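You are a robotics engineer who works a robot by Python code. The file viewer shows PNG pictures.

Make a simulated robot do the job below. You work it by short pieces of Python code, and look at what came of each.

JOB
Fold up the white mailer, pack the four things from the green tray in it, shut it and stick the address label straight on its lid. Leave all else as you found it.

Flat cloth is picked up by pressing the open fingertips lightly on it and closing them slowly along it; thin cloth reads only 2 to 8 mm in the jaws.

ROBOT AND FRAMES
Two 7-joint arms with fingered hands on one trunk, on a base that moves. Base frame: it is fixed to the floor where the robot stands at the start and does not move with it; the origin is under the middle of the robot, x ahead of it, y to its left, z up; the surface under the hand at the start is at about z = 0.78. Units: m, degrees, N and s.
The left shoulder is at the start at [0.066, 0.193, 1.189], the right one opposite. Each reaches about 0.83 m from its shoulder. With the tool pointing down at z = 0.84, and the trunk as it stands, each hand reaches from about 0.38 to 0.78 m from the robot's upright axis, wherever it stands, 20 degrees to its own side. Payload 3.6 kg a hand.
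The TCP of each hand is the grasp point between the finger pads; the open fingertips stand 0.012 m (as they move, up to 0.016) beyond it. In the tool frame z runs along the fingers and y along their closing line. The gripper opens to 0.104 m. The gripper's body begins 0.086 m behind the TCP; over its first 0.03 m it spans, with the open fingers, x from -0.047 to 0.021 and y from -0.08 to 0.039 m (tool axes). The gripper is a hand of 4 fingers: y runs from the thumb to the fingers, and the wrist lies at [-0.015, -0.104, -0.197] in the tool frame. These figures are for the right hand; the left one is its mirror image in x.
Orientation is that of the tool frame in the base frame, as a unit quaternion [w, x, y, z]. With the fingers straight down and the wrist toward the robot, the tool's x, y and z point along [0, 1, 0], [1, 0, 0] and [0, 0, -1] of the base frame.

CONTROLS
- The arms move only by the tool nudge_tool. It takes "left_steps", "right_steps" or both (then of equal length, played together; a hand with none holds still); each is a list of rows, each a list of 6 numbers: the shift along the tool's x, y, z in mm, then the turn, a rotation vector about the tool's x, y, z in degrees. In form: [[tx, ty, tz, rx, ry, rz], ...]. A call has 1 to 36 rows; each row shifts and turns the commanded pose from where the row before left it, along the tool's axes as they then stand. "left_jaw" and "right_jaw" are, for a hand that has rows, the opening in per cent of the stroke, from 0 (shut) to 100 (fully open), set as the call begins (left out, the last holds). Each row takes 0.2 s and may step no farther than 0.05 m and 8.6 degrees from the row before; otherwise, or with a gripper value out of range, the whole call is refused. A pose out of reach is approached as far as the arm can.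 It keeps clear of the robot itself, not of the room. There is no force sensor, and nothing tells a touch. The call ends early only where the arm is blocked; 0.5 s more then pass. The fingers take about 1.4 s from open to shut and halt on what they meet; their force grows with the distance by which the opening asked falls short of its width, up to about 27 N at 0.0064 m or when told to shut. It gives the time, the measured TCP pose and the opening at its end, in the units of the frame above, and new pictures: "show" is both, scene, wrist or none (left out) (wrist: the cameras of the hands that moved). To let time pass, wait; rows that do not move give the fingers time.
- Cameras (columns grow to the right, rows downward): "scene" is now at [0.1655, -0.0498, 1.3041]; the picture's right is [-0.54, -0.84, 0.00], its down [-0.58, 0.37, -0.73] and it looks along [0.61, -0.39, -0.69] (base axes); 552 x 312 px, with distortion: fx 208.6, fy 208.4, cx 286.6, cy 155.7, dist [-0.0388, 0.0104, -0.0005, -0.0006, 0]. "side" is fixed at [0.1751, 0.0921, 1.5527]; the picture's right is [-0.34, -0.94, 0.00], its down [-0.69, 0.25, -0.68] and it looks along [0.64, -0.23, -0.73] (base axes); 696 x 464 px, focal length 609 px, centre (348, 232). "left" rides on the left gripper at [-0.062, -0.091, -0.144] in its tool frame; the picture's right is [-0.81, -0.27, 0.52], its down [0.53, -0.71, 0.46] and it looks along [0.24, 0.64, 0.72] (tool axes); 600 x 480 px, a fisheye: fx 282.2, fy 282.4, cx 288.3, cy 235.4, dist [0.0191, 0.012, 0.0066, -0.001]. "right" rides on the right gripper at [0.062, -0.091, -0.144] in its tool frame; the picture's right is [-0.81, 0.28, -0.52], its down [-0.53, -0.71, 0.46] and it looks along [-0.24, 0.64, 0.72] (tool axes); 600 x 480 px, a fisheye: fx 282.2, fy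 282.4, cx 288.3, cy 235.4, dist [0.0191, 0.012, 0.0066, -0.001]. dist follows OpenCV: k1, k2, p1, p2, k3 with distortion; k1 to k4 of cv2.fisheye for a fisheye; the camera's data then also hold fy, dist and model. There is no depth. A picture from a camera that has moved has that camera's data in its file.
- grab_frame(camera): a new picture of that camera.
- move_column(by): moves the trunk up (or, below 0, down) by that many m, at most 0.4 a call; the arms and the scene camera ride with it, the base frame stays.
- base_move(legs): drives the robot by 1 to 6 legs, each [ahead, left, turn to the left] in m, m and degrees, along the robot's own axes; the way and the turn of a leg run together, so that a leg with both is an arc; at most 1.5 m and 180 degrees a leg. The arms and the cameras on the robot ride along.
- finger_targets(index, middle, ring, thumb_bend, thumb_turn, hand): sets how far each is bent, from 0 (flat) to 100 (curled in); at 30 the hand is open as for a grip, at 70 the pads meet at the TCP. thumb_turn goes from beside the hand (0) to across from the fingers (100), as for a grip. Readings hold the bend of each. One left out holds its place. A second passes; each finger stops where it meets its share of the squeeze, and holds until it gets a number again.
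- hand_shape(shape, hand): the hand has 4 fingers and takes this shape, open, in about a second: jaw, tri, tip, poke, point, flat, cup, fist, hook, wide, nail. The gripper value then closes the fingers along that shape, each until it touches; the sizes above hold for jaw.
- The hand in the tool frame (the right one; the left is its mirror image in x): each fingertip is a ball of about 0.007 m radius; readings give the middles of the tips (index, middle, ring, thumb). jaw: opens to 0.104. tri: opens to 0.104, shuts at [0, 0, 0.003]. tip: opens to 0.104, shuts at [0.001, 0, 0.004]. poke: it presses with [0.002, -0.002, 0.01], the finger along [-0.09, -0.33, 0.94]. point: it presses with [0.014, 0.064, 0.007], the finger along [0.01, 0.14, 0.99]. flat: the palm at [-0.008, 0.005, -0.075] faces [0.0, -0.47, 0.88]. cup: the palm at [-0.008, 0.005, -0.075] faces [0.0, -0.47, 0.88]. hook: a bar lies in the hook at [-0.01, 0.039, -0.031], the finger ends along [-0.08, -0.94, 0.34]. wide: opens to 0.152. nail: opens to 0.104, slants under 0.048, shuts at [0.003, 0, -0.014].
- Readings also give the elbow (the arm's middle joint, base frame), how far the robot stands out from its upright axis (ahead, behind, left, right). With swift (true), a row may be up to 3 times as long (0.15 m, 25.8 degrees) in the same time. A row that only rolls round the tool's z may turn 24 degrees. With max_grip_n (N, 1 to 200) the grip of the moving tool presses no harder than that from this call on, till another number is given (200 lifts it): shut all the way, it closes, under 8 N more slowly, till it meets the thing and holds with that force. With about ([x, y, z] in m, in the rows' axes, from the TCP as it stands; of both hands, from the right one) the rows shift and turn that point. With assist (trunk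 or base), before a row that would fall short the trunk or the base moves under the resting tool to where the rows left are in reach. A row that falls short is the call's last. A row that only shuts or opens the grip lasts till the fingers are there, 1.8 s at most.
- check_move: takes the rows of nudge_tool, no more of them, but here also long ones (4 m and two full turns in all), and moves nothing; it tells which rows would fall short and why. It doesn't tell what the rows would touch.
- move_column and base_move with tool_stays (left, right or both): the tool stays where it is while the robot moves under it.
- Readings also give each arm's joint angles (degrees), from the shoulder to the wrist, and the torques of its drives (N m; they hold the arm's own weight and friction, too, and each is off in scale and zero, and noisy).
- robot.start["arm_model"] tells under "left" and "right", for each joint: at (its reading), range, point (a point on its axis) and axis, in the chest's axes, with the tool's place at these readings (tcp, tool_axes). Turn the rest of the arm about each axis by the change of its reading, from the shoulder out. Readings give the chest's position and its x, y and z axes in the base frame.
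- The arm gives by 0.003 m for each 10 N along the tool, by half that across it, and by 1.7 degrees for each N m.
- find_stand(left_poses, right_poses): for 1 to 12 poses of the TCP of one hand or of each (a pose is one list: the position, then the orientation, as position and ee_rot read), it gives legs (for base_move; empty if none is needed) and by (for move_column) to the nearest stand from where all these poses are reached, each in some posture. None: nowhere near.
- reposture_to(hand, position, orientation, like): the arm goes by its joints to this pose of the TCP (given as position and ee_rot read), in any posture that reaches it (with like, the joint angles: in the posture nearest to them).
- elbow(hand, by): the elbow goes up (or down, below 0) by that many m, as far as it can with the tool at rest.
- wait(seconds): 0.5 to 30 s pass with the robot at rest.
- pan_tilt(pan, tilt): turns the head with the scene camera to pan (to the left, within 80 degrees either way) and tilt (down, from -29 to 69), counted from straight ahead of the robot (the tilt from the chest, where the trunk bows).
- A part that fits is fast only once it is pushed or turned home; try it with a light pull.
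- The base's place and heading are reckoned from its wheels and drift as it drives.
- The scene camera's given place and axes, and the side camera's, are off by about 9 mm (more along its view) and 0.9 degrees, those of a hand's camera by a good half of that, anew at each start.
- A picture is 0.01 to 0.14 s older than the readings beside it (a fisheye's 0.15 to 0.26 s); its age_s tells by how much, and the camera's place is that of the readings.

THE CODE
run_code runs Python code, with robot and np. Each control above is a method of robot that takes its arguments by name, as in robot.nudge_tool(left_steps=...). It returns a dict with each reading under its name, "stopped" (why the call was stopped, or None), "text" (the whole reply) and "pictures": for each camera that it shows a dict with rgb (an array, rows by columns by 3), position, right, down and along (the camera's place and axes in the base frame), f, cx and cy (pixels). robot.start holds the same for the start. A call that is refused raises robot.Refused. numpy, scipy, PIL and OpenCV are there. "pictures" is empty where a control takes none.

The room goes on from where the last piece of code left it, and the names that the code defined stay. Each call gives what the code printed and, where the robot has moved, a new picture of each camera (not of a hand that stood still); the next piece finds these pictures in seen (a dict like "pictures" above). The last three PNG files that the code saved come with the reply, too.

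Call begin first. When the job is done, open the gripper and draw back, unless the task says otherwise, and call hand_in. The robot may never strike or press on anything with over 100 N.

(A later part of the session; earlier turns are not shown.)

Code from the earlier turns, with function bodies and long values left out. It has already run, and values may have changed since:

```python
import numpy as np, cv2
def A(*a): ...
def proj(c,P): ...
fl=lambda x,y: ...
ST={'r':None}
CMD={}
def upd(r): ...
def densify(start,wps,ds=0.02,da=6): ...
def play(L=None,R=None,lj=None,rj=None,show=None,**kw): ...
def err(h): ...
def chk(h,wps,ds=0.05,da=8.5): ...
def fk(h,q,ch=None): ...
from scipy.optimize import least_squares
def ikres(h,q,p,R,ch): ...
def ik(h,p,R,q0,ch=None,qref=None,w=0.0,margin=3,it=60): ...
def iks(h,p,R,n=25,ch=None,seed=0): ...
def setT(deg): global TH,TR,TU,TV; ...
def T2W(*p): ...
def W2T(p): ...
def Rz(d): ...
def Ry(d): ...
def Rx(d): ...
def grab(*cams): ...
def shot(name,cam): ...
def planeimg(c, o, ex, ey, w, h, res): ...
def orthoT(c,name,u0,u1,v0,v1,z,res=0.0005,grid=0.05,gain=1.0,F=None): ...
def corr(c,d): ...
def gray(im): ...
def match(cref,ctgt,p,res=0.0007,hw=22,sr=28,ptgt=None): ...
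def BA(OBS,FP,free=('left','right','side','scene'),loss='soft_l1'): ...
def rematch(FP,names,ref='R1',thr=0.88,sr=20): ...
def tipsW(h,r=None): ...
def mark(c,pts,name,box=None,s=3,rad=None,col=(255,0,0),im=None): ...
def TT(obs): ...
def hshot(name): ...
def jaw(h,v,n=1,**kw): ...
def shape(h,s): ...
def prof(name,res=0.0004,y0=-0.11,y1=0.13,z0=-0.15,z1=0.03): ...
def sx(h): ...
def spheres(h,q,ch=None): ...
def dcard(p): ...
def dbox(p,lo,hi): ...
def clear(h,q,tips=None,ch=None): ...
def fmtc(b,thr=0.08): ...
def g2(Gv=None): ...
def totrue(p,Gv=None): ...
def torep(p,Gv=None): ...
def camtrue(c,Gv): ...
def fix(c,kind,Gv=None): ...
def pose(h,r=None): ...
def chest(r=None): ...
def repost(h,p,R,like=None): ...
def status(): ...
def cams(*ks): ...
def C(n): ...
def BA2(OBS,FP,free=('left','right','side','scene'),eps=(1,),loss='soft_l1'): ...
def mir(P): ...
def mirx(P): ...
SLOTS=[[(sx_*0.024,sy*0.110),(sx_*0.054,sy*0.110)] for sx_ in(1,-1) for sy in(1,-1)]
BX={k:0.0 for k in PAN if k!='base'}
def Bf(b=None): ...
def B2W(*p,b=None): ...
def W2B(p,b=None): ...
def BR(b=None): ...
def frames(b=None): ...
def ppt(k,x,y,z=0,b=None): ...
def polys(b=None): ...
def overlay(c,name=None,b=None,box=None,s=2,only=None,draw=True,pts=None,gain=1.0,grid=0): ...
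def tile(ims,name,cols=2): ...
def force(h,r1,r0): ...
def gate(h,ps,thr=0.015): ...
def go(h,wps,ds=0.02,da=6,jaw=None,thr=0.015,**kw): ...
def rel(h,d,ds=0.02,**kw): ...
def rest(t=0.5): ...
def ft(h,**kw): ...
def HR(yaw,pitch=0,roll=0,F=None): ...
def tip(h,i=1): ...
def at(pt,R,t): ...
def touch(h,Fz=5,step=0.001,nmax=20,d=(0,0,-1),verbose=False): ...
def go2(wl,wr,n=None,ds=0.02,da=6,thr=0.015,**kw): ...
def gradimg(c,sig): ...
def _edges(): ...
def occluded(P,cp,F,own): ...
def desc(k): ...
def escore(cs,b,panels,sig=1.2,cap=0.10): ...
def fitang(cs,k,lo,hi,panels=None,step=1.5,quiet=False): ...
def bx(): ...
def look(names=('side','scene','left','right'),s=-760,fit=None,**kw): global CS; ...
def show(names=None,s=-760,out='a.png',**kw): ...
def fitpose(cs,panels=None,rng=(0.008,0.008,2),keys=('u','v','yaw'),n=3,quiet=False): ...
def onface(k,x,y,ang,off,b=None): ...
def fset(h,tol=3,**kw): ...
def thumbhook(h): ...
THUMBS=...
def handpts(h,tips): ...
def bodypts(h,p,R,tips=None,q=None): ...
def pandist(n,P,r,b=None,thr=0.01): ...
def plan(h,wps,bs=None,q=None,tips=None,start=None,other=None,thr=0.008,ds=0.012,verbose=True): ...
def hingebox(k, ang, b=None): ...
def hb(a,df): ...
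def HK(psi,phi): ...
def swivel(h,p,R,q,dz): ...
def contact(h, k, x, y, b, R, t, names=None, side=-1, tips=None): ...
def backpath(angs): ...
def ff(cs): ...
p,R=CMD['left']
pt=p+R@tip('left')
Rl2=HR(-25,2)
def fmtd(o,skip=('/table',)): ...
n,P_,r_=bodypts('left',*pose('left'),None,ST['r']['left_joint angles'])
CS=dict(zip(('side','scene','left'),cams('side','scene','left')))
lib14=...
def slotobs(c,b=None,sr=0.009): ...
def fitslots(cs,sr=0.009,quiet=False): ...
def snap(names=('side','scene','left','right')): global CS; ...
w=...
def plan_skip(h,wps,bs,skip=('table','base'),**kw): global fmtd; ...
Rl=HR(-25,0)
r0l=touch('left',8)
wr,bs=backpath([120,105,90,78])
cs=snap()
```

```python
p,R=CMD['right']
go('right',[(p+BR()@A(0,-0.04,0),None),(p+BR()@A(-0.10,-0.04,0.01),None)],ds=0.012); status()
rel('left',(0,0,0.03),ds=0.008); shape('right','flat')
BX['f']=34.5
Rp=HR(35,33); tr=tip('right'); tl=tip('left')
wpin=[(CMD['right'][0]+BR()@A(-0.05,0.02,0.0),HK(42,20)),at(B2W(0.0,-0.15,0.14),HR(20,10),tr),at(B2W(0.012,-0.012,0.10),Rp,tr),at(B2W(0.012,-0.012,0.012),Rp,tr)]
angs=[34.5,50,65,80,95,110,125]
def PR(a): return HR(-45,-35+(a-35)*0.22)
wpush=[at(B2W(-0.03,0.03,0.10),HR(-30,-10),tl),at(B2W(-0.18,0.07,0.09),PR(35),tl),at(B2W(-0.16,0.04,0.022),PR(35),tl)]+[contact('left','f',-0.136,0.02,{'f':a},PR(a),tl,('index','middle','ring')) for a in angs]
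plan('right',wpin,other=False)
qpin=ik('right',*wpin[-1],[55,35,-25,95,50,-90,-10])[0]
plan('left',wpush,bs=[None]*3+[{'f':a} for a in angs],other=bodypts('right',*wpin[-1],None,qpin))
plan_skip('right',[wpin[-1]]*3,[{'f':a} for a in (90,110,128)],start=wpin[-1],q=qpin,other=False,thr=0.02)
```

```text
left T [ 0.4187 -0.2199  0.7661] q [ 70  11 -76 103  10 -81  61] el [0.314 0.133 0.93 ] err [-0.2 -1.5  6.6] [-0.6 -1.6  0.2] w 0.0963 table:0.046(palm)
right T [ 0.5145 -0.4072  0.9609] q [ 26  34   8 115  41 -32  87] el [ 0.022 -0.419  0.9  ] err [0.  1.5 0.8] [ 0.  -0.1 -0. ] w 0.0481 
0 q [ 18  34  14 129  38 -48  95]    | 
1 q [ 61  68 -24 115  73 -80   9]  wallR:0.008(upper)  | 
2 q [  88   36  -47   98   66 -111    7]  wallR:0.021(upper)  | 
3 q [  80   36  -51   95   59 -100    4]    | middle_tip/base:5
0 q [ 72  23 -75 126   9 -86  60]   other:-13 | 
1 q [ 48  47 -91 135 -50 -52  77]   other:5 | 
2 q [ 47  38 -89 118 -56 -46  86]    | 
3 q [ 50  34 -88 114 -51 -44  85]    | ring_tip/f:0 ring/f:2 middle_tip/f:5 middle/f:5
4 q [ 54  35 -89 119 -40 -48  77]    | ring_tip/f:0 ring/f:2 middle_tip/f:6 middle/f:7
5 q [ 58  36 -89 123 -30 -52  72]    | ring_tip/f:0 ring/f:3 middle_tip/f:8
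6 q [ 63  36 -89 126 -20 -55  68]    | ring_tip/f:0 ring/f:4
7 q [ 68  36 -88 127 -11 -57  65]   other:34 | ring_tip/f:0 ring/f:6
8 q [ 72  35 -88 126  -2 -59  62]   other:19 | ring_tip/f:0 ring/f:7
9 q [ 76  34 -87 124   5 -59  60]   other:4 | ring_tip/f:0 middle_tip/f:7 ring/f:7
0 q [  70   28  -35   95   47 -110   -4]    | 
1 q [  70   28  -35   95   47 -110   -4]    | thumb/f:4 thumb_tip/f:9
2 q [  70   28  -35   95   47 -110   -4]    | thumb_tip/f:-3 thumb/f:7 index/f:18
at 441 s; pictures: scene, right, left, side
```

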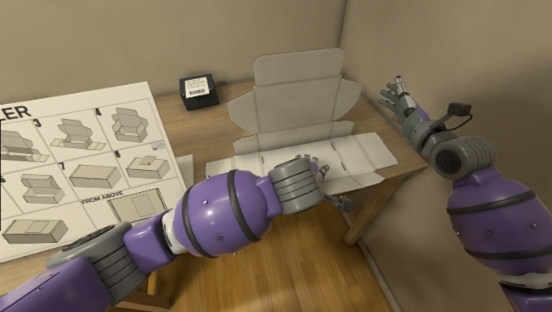

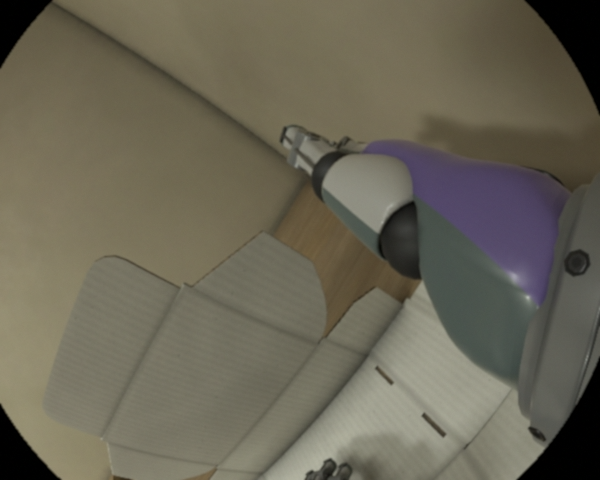

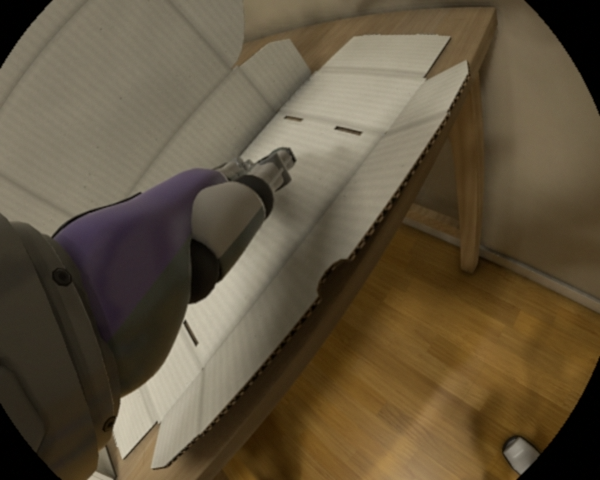

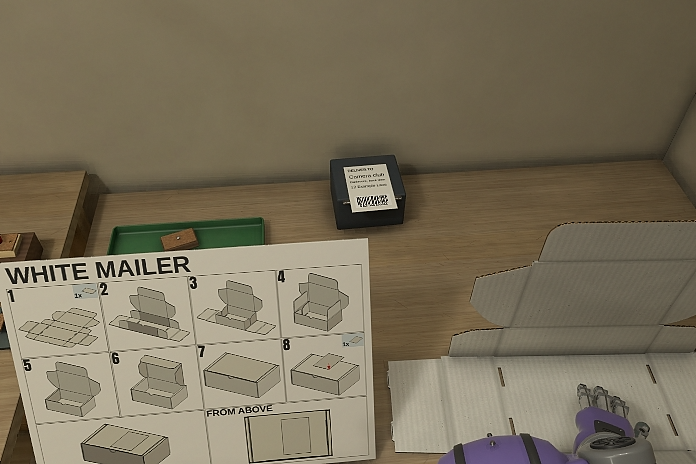

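```python
lib15=r'''
def sgo(h,wps,ds=0.02,da=6,lim=0.045,**kw):
    ps=densify(CMD[h],wps,ds,da); tries=0
    while ps:
        q=A(ST['r'][h+'_joint angles']); k=0
        for pp,RR in ps:
            q,e,pts=ik(h,pp,RR,q,it=10); c=clear(h,q)
            if c['wallR'][0]<lim and c['wallR'][1] in('upper','fore') and tries<2: break
            k+=1
        if k:
            gate(h,ps[:k]); r=play(L=ps[:k],**kw) if h=='left' else play(R=ps[:k],**kw); ps=ps[k:]; tries=0
            if r['stopped']: return r
        if ps: upd(robot.elbow(hand=h,by=-0.05)); tries+=1; print('elbow down',W2T(totrue(ST['r'][h+'_elbow'])))
    return ST['r']
def fmtd(o): return ' '.join('%s:%d'%(k,round(v*1000)) for k,v in sorted(o.items(),key=lambda a:a[1])[:8])
'''
open('lib15.py','w').write(lib15); exec(lib15)
Rp=HR(25,31)
wpin=[(CMD['right'][0]+BR()@A(-0.05,0.02,0.0),HK(42,20)),at(B2W(0.0,-0.13,0.14),HR(20,10),tr),at(B2W(0.024,-0.012,0.10),Rp,tr),at(B2W(0.024,-0.012,0.012),Rp,tr)]
qpin=ik('right',*wpin[-1],[55,35,-25,95,50,-90,-10])[0]
plan_skip('right',[wpin[-1]]*2,[{'f':a} for a in (110,128)],start=wpin[-1],q=qpin,other=False,thr=0.02)
go('left',wpush[:2],ds=0.015); go('left',wpush[2:3],ds=0.01)
sgo('right',wpin); status(); r0r=touch('right',12)
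cs=snap(); fitslots(cs); fitang(cs,'f',25,45); show()
```

```text
0 q [  69   26  -33   96   44 -109    6]    | thumb/f:16
1 q [  69   26  -33   96   44 -109    6]    | thumb_tip/f:4 thumb/f:7
elbow down [ 0.0046 -0.4662  0.9409]
elbow down [ 0.0292 -0.4476  0.9215]
elbow down [ 0.0897 -0.4491  0.9297]
left T [ 0.3061 -0.1515  0.7294] q [ 46  38 -89 118 -55 -46  85] el [0.207 0.289 0.906] err [-1.3 -1.5  1.3] [0.3 0.3 0.2] w 0.0963 
right T [ 0.4502 -0.2866  0.8356] q [ 83  38 -57  96  62 -95  17] el [ 0.226 -0.45   1.021] err [-1.2  1.8  1.4] [ 0.1  0.3 -0. ] w 0.0 
right touch n 17 lag 4.7 F [ 0.1  0.7 12.7] tipz [13.6  4.9 13.9 53.1]
slots 10 u 0.5181 v -0.2502 yaw -4.82 rms 0.6
f 33.5 peaks [(34, 419)] median 335
at 469 s; pictures: scene, right, left, side, a.png
```

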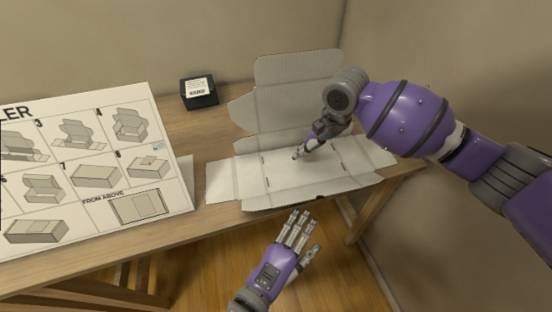

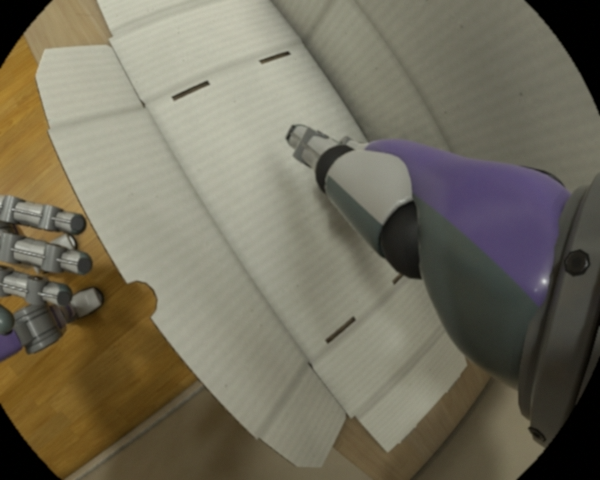

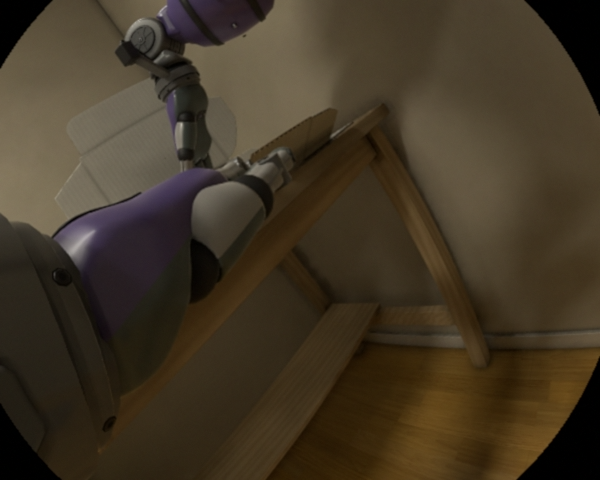

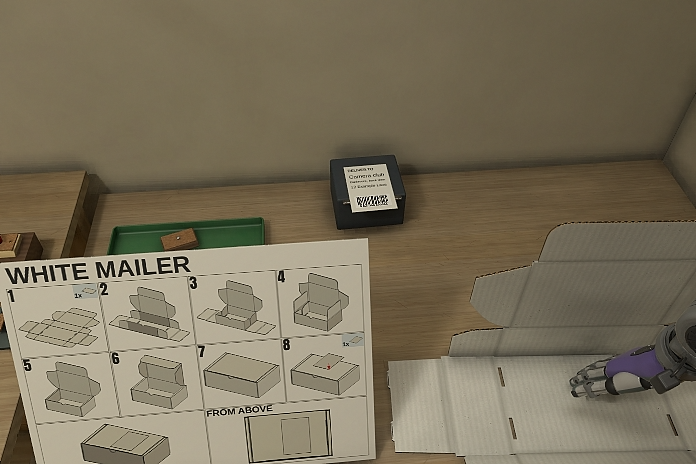

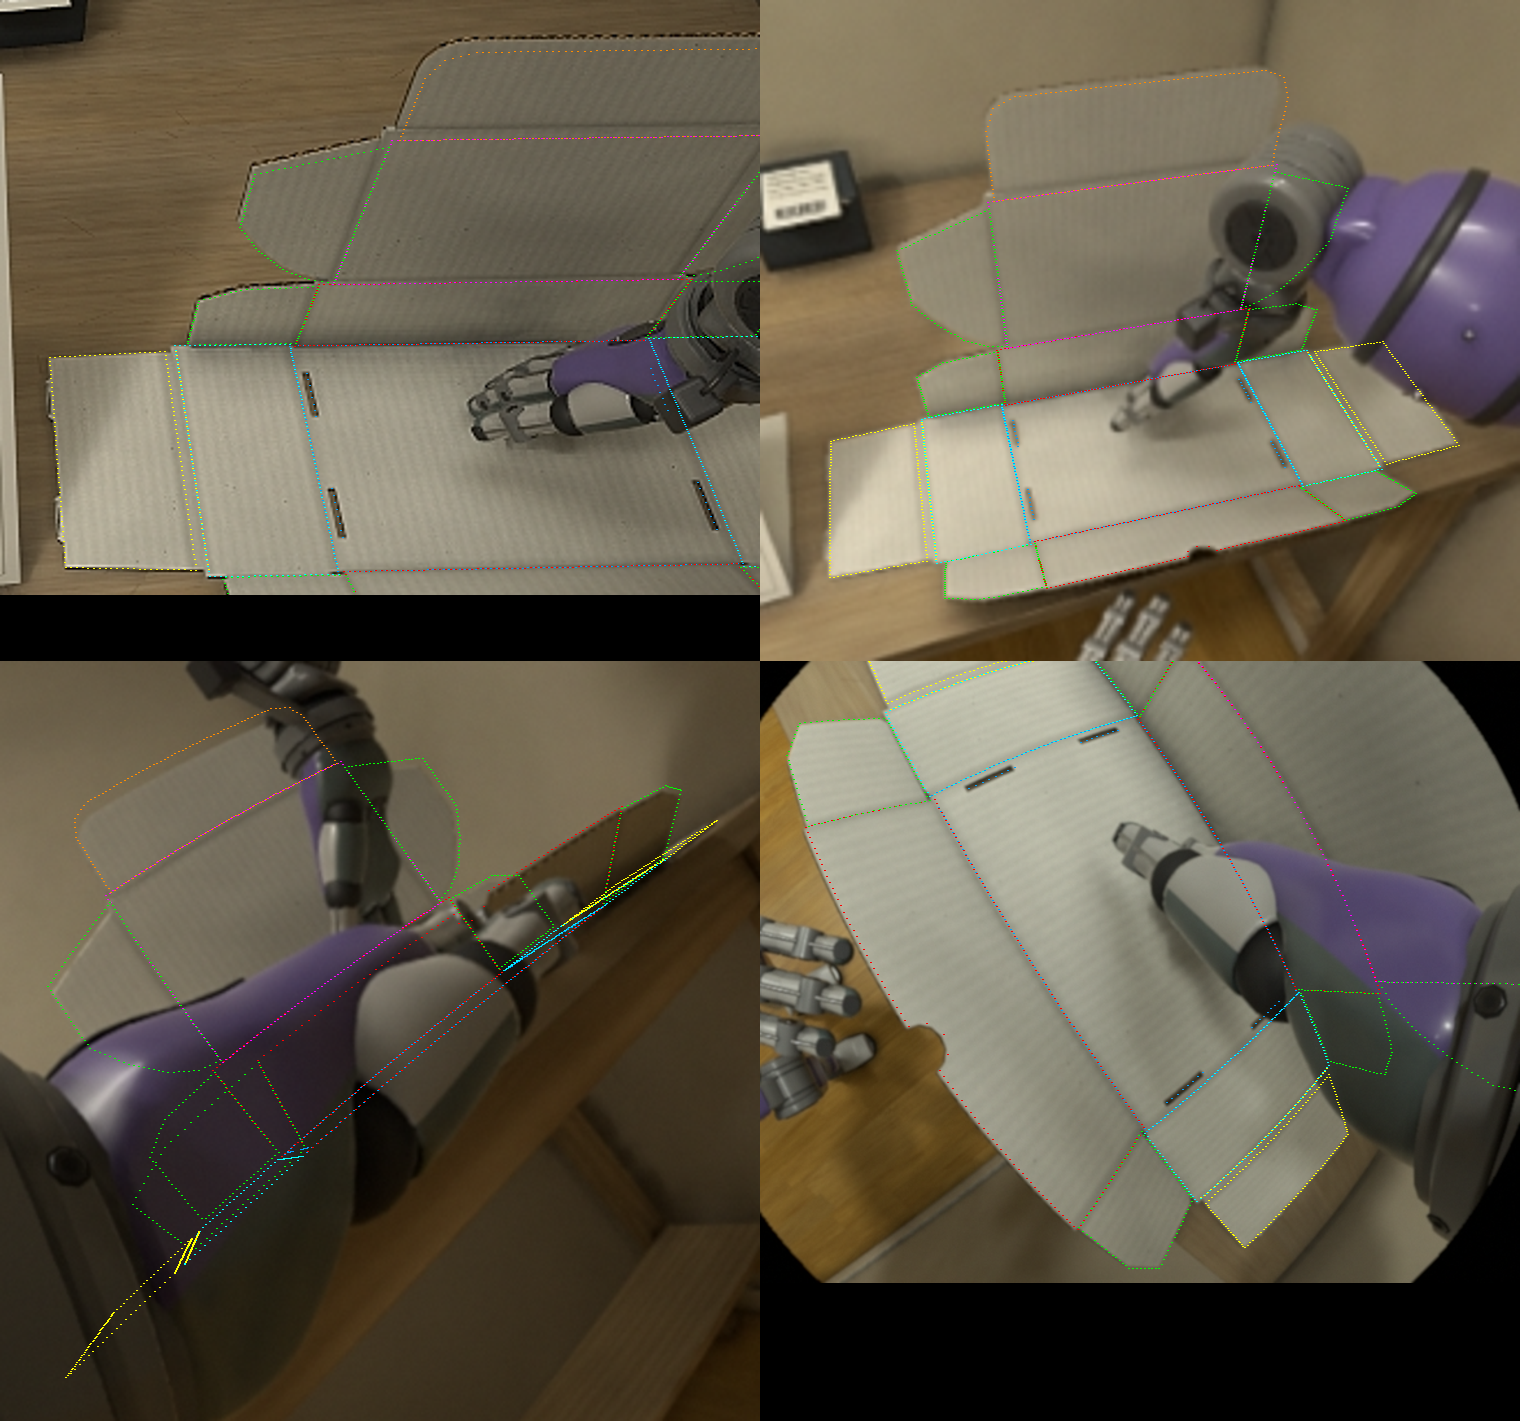

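```python
def frontpath(angs): return [contact('left','f',-0.135,0.02,{'f':a},PR(a),tl,('index','middle','ring')) for a in angs]
r0l=rest()
for a in (34,45,55,65,75,85,95):
    r=go('left',frontpath([a]),ds=0.006); print(a,'pin',force('right',r,r0r).round(1),(W2B(tipsW('right'))[1]*1000).round(1),(W2B(tipsW('left'))[2]*1000).round(1),W2T(err('left')[0]).round(1))
BX['f']=90; rest(); cs=snap(); fitslots(cs); fitang(cs,'f',60,110); show()
```

```text
34 pin [ 1.4  0.5 11.8] [34.7 -8.   4.7] [-124.6   41.    21.8] [-1.6  1.3  2.5]
45 pin [ 1.4  0.4 11.6] [34.8 -8.7  4.9] [-121.1   37.7   30.3] [-2.2 -2.6  1.1]
55 pin [3.9 0.9 9.9] [36.4 -6.9  4.9] [-116.4   39.3   36.8] [-3.  -0.6  0.9]
65 pin [ 5.7  0.7 11.3] [38.2 -6.7  7.6] [-108.7   38.4   52.5] [-2.7 -1.1  1.5]
75 pin [ 8.2  0.7 10.3] [39.  -9.   6.4] [-104.9   40.7   54.6] [-5.2  0.3  1.7]
85 pin [ 8.5  1.2 10.9] [38.2 -7.3  5.9] [-94.5  38.4  58.5] [-4.8 -0.8  1.8]
95 pin [ 8.9  1.  10.9] [38.2 -7.3  6. ] [-84.5  39.8  69.1] [-5.3 -0.1  1.8]
slots 6 u 0.5236 v -0.2497 yaw -5.81 rms 1.2
f 87.5 peaks [(88, 554), (66, 448)] median 370
at 478 s; pictures: scene, left, side, a.png
```

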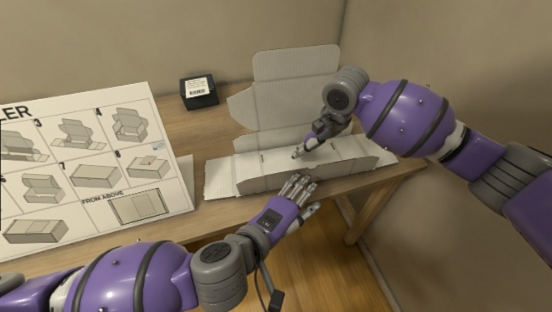

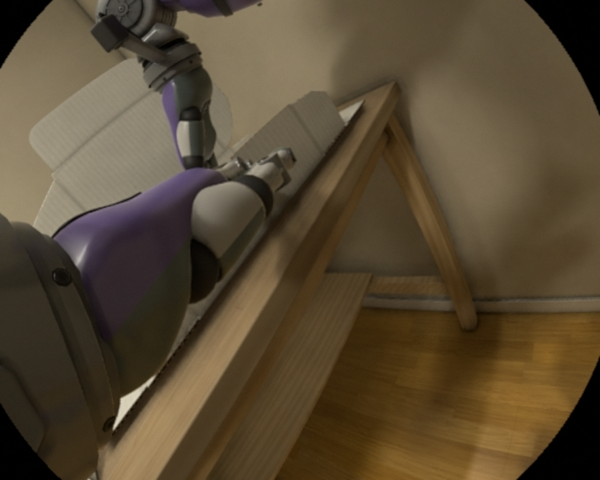

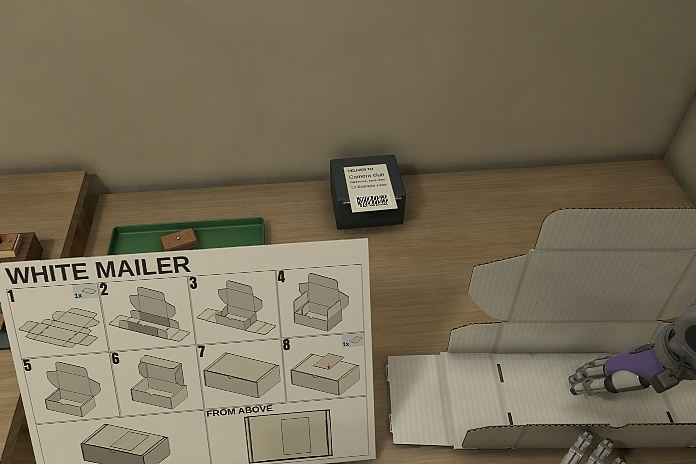

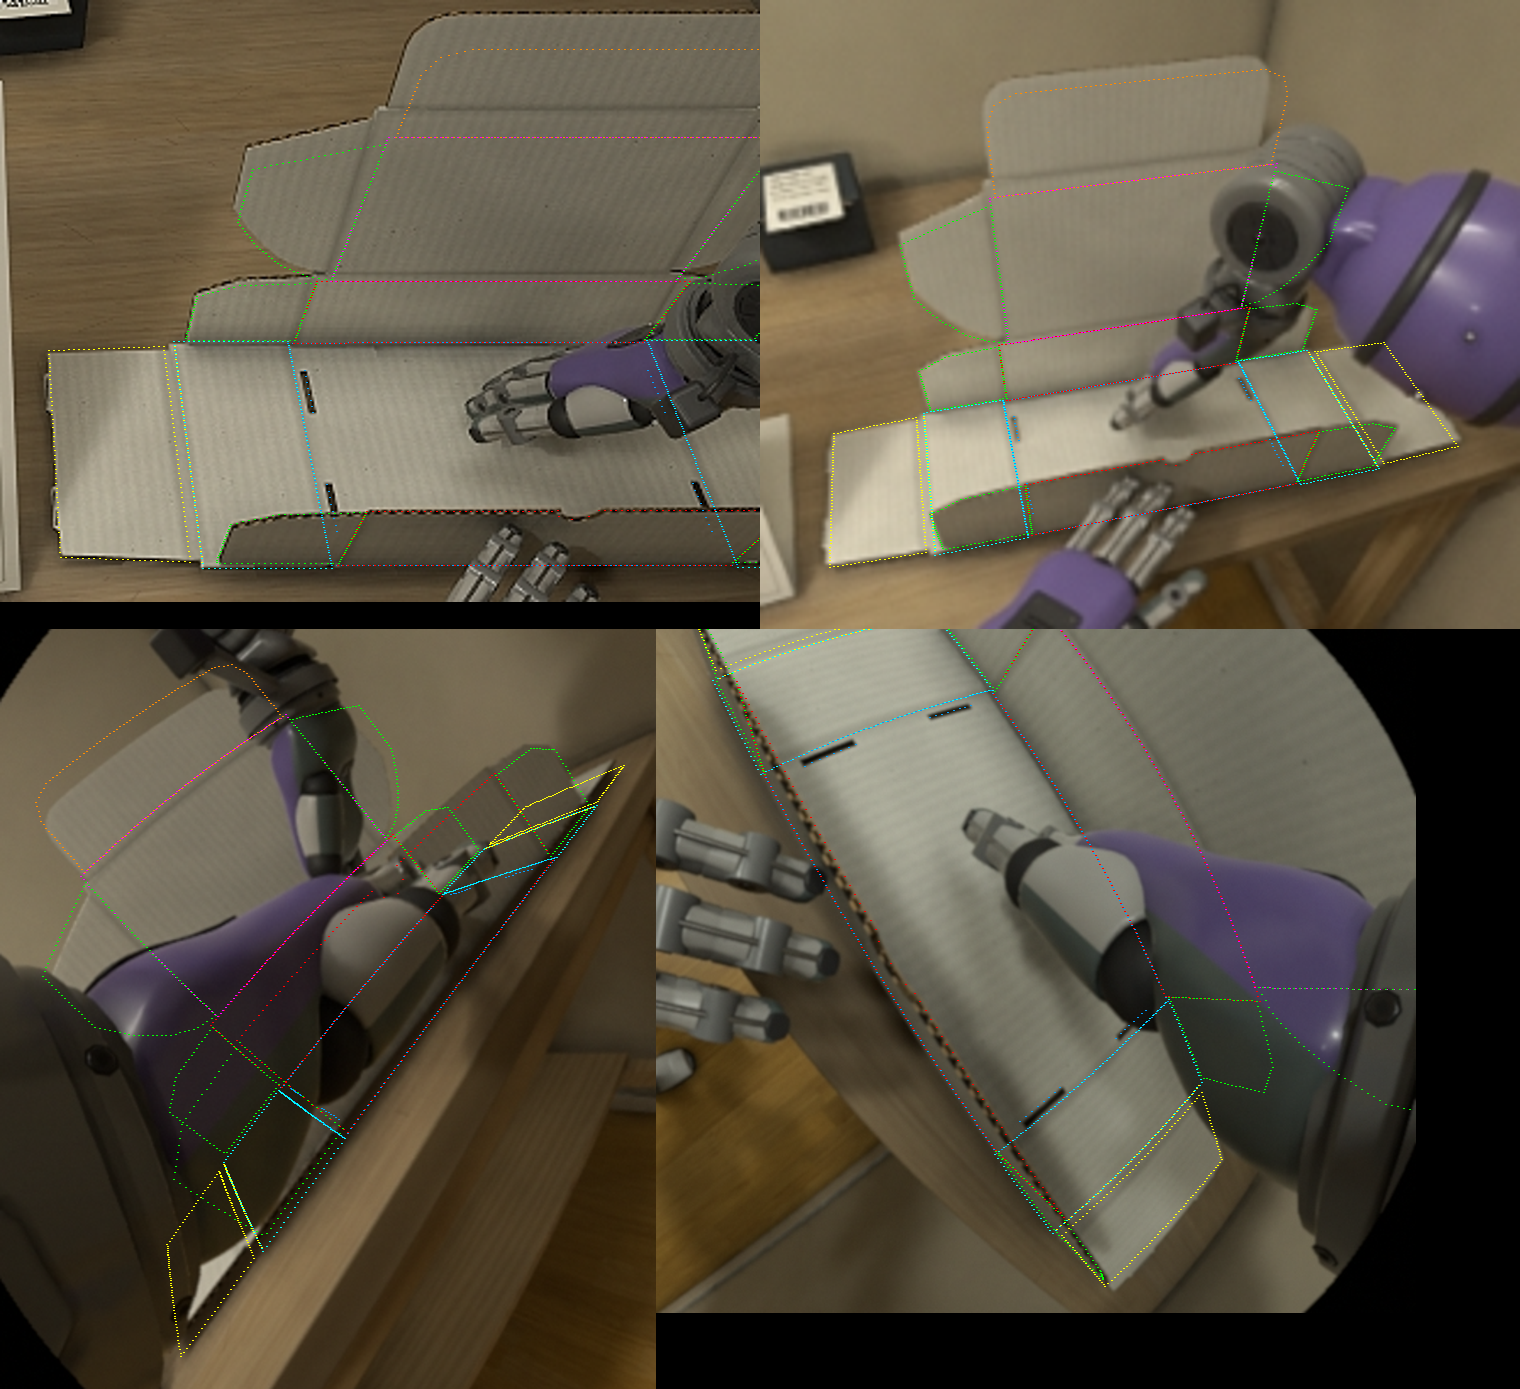

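```python
def frontpath(angs,x=-0.133): return [contact('left','f',x,0.02,{'f':a},PR(min(a,120)),tl,('index','middle','ring')) for a in angs]
BX['u']-=0.002
for a in (102,110,118,126):
    r=go('left',frontpath([a]),ds=0.006); print(a,'pin',force('right',r,r0r).round(1),(W2B(tipsW('right'))[1]*1000).round(1),(W2B(tipsW('left'))[2]*1000).round(1),W2T(err('left')[0]).round(1))
BX['f']=120; rest(); cs=snap(); fitslots(cs); fitang(cs,'f',95,140); fitang(cs,'b',80,100); show()
```

```text
102 pin [9.6 1.7 7.7] [33.7 -7.8  4.2] [-74.3  36.7  64.7] [-2.7 -2.9  1.5]
110 pin [9.4 1.3 7.5] [34.3 -6.6  5.3] [-66.4  39.   63.8] [-3.8 -2.   3.3]
118 pin [9.  1.4 8. ] [33.9 -7.8  5.5] [-56.1  39.2  69.9] [-3.3 -2.2  1.4]
126 pin [8.7 1.5 8.5] [33.1 -7.6  4.3] [-43.5  41.   61.8] [-2.3  0.7  2.9]
slots 4 u 0.5234 v -0.2493 yaw -5.67 rms 0.3
f 121.0 peaks [(122, 456), (96, 245)] median 298
b 91.5 peaks [(92, 699)] median 426
at 483 s; pictures: scene, left, side, a.png
```

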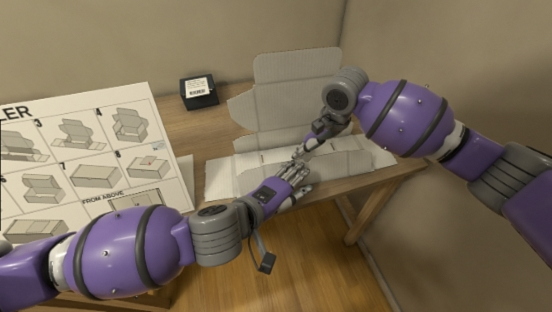

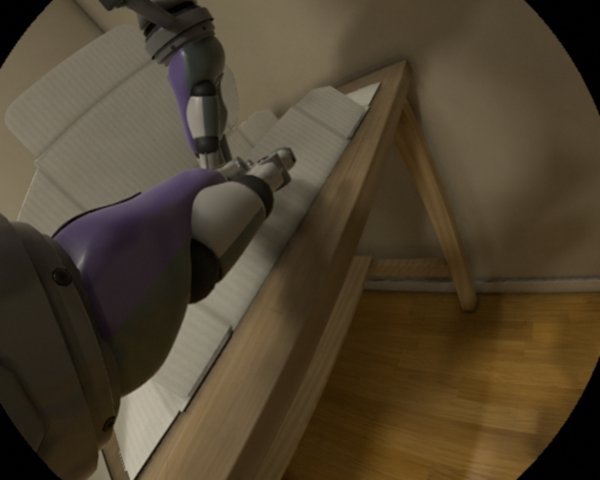

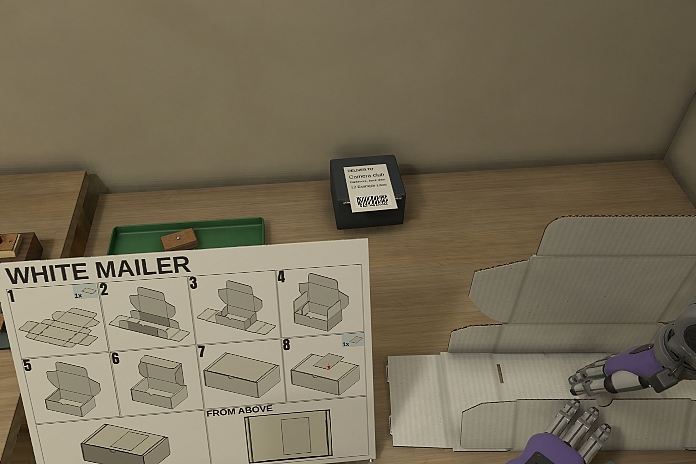

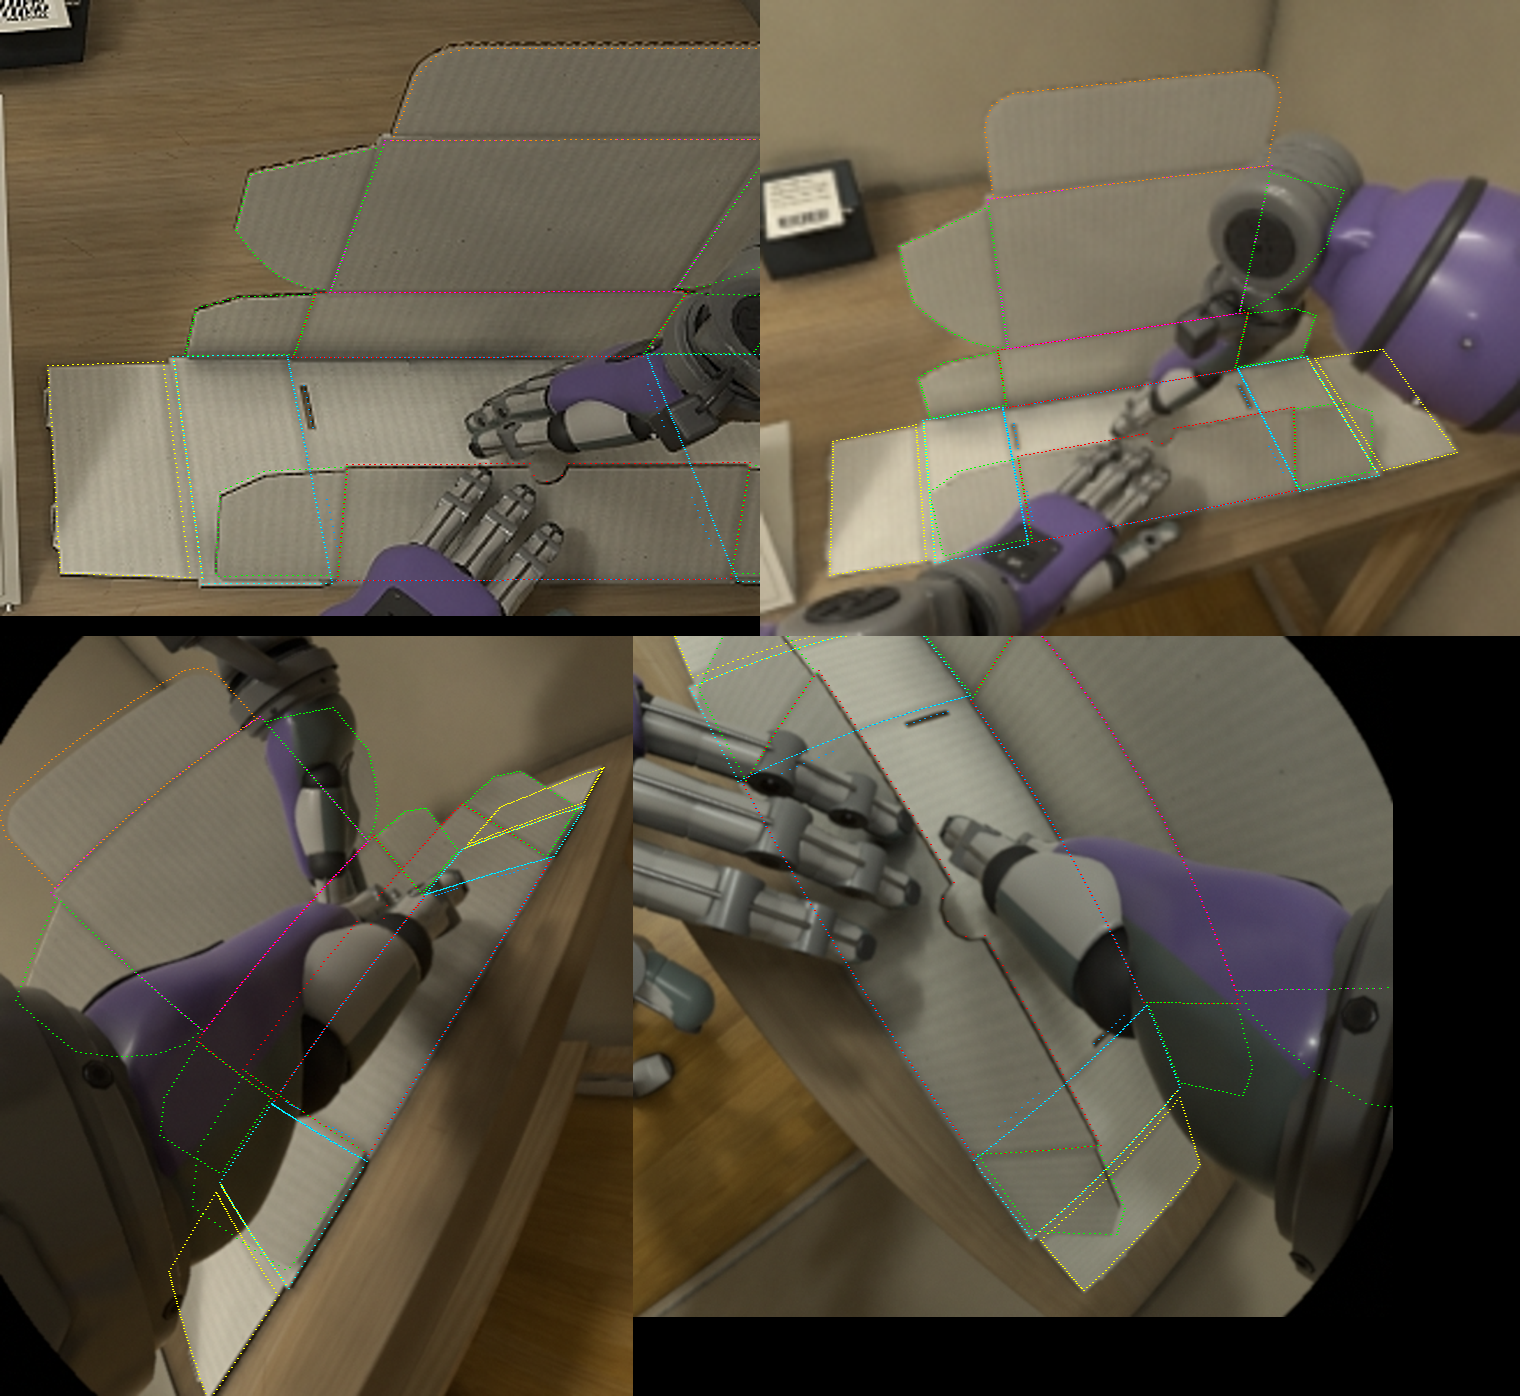

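```python
go('left',frontpath([129]),ds=0.005); rest(1.0)
cs=snap(('side','right')); fitang(cs,'f',110,140)
go('left',frontpath([115,100,88,75]),ds=0.008); rest()
BX['f']=90; cs=snap(); fitslots(cs); fitang(cs,'f',70,105); fitang(cs,'b',80,100); show(('side','right'))
```

```text
f 124.0 peaks [(125, 208), (138, 111)] median 118
slots 6 u 0.5226 v -0.2496 yaw -5.77 rms 0.5
f 76.5 peaks [(76, 539), (98, 250)] median 321
b 91.5 peaks [(92, 758)] median 451
at 487 s; pictures: scene, left, side, a.png
```

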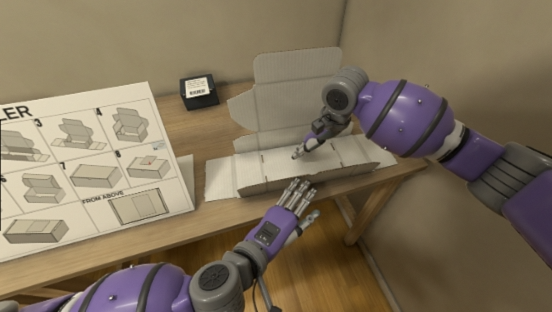

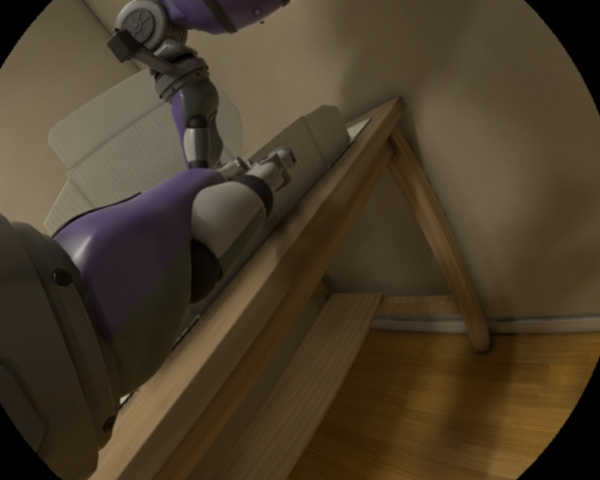

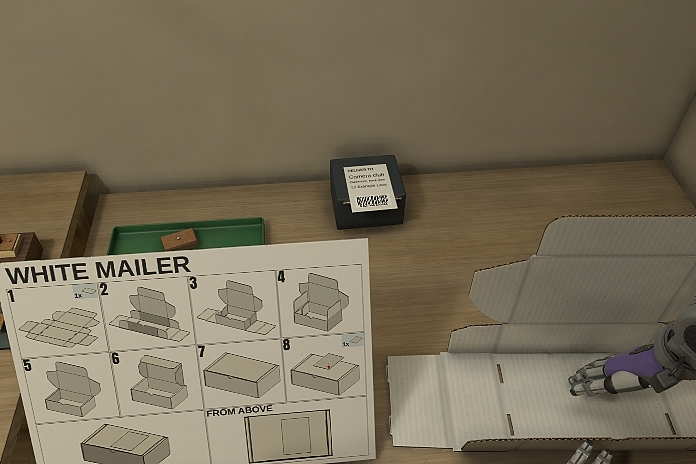

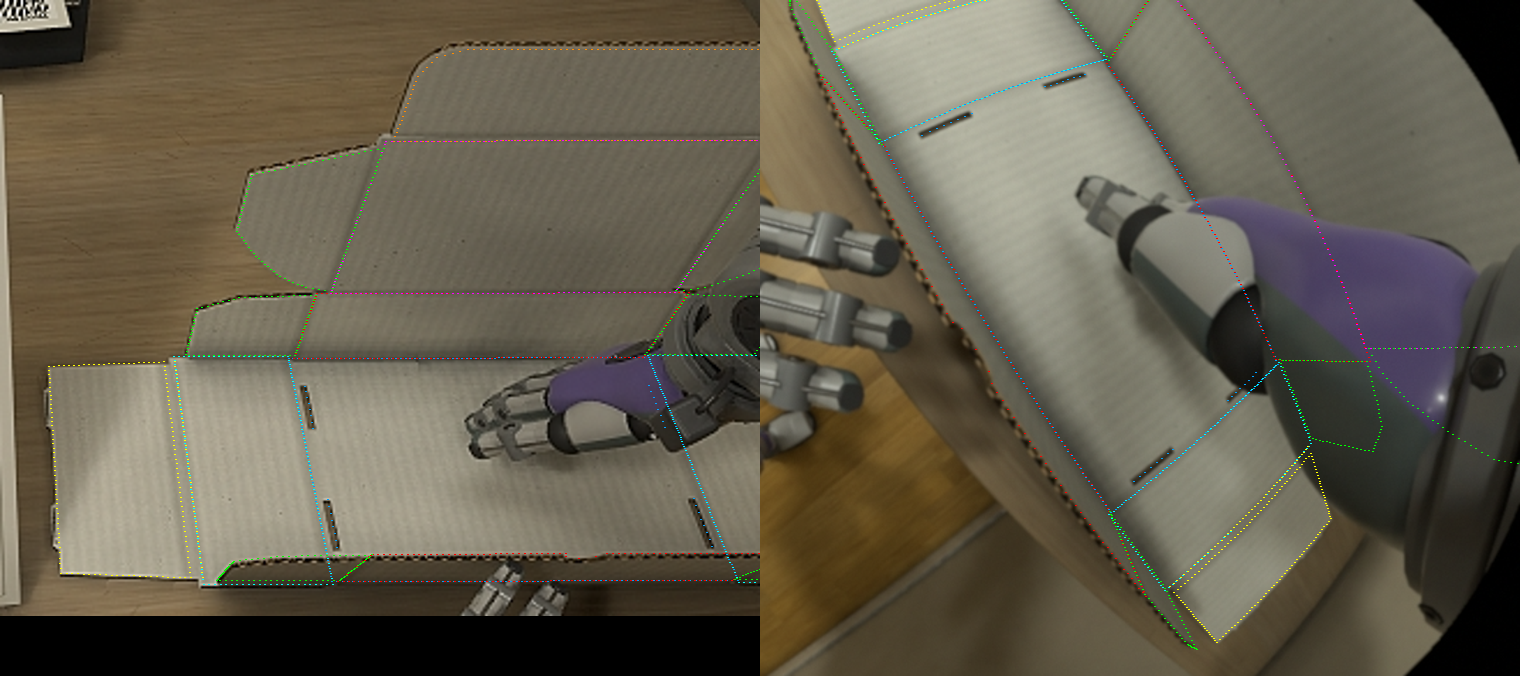

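```python
go('left',frontpath([66]),ds=0.008); rest(); cs=snap(('side','right','scene')); fitang(cs,'f',60,95)
fset('right',thumb_bend=0,thumb_turn=0); print(force('right',ST['r'],r0r))
THUMBS.append(((0.107,-0.047,-0.091),(0.055,-0.042,-0.097),(0.087,-0.045,-0.093)))
def PR(a): return HR(-45,-35+(a-35)*0.25)
def frontpath(angs,x=-0.133): return [contact('left','f',x,0.022,{'f':a},PR(a),tl,('index','middle','ring')) for a in angs]
angs=[80,100,120,132,142]; plan('left',frontpath(angs),[{'f':a} for a in angs])
plan_skip('right',[pose('right')],[{'f':140}],other=False,thr=0.02,start=pose('right'))
go('left',frontpath([80,100,112,124,133,141]),ds=0.007); rest(1.0); BX['f']=136
cs=snap(); fitslots(cs); fitang(cs,'f',120,150); show(('side','right'),out='b.png')
go('left',frontpath([128,115,100,88,75]),ds=0.008); rest()
BX['f']=90; cs=snap(); fitslots(cs); fitang(cs,'f',70,105); show(('side','right'))
```

```text
f 66.0 peaks [(66, 597), (82, 372)] median 319
right [0.0, 0.0, 0.0, 0.0, 4.0] [[13, 96, -23], [-11, 106, -19], [-33, 97, -24], [107, -46, -90]]
[9.2196 0.9483 6.9843]
0 q [ 64  37 -89 126 -17 -53  66]    | ring_tip/f:0 ring/f:5
1 q [ 71  37 -88 126  -3 -57  62]   other:35 | ring_tip/f:0 ring/f:5
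2 q [ 78  36 -88 124   9 -58  59]   other:26 | ring_tip/f:0 ring/f:7 middle_tip/f:8
3 q [ 81  35 -88 122  15 -58  57]   other:22 | ring_tip/f:0 middle_tip/f:6
4 q [ 83  34 -88 119  20 -59  55]   other:21 | ring_tip/f:0 middle_tip/f:4
0 q [ 81  38 -57  96  59 -91  17]    | index/f:19
slots 4 u 0.5232 v -0.2496 yaw -5.28 rms 0.3
f 131.5 peaks [(132, 405), (150, 307)] median 335
slots 6 u 0.5221 v -0.2493 yaw -5.99 rms 0.6
f 78.0 peaks [(78, 547), (103, 262)] median 321
at 499 s; pictures: scene, right, side, b.png, a.png
```

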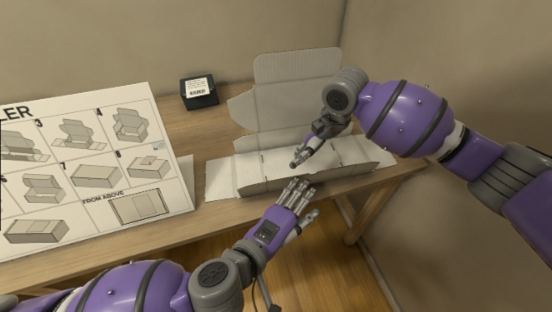

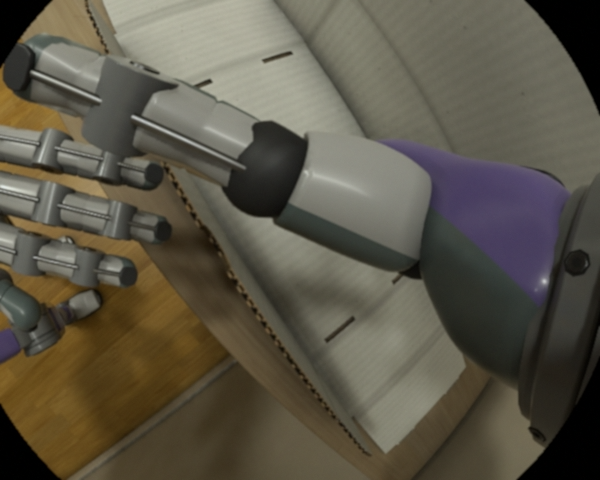

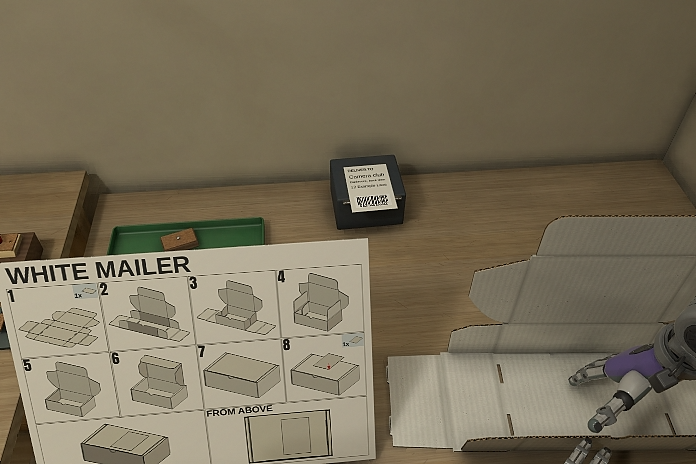

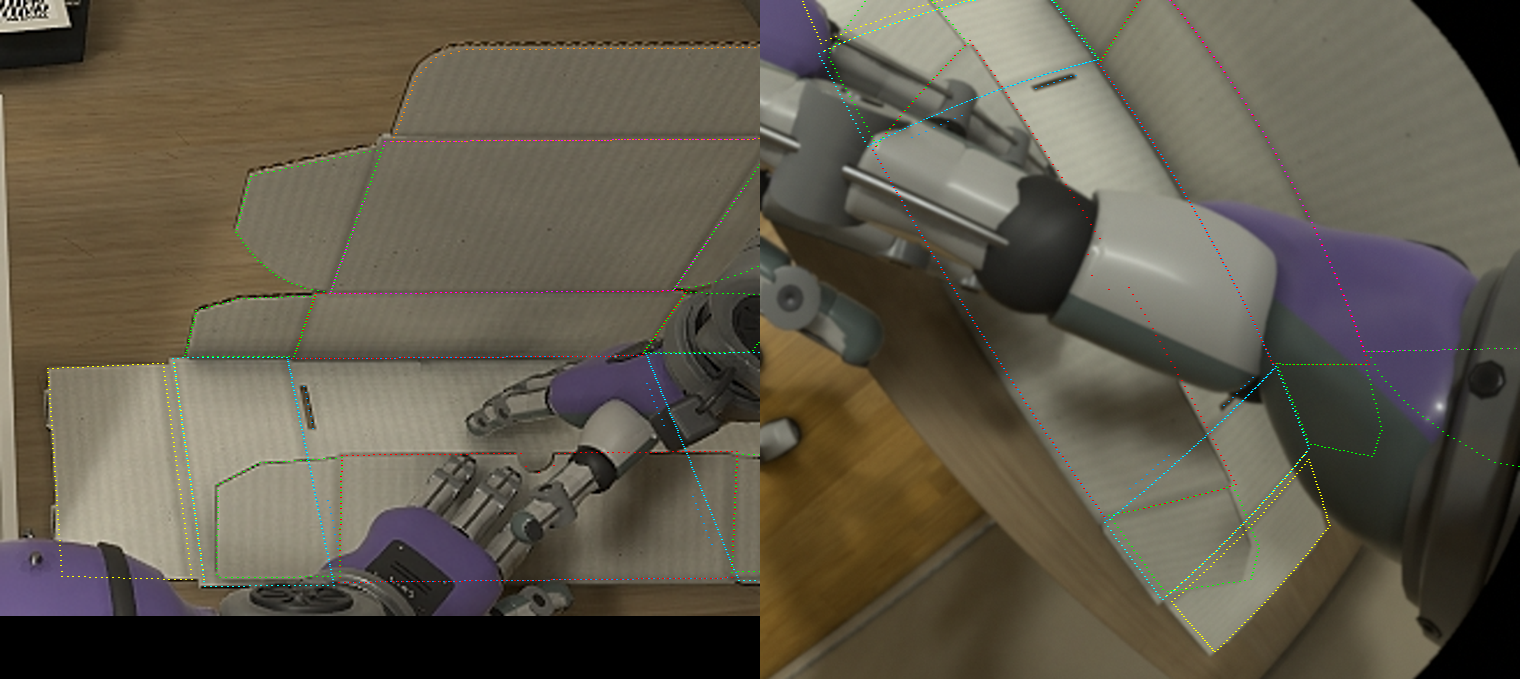

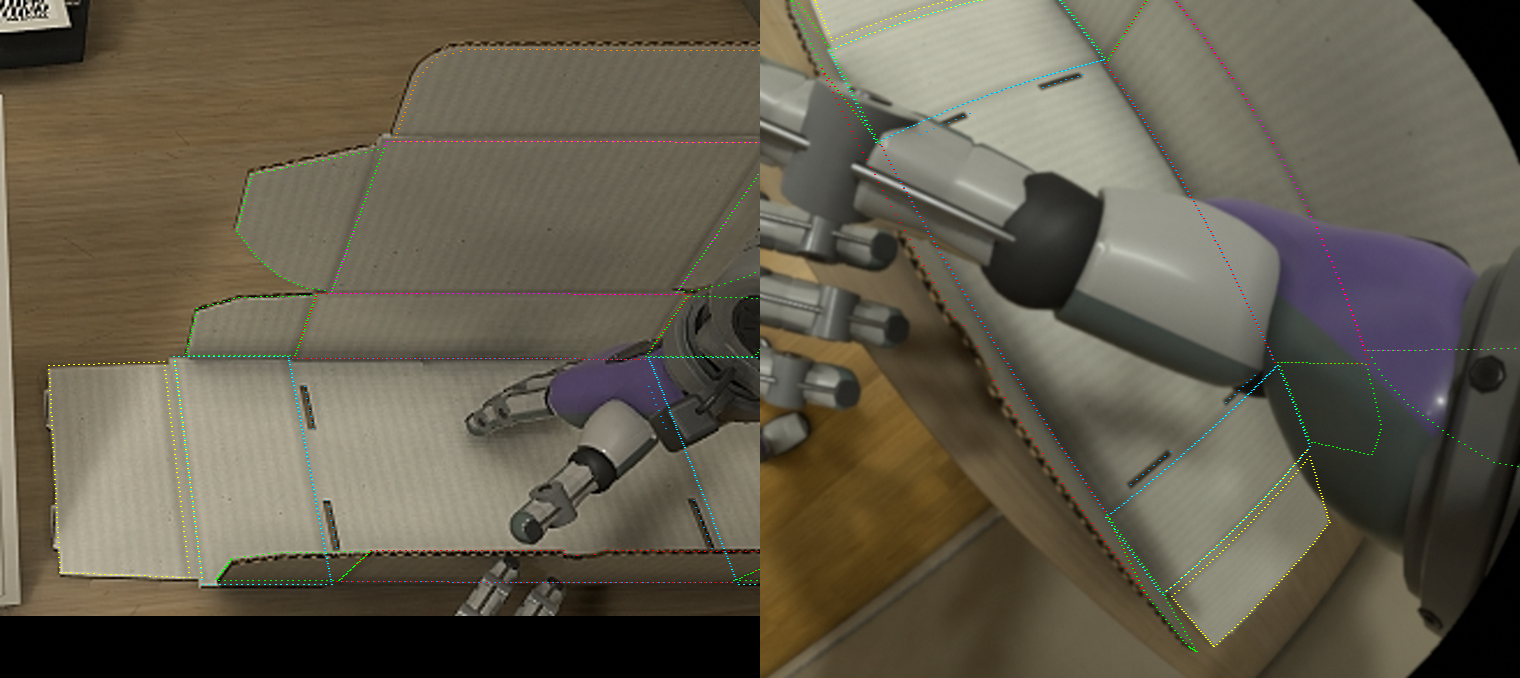

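```python
for a in (65,55,45,35):
    go('left',frontpath([a]),ds=0.008); rest(); cs=snap(('side','right','scene')); print('finger',a,end=' '); fitang(cs,'f',30,90)
rest(10); cs=snap(('side','right','scene')); fitang(cs,'f',30,90); show(('right','scene'))
```

```text
finger 65 f 64.0 peaks [(64, 549), (82, 325), (51, 309)] median 287
finger 55 f 58.5 peaks [(58, 553), (48, 317), (82, 303)] median 278
finger 45 f 69.0 peaks [(69, 478), (84, 271), (52, 233)] median 224
finger 35 f 69.0 peaks [(69, 457), (84, 254), (54, 216)] median 205
f 69.0 peaks [(69, 456), (84, 252), (54, 216)] median 203
at 515 s; pictures: scene, left, side, a.png
```

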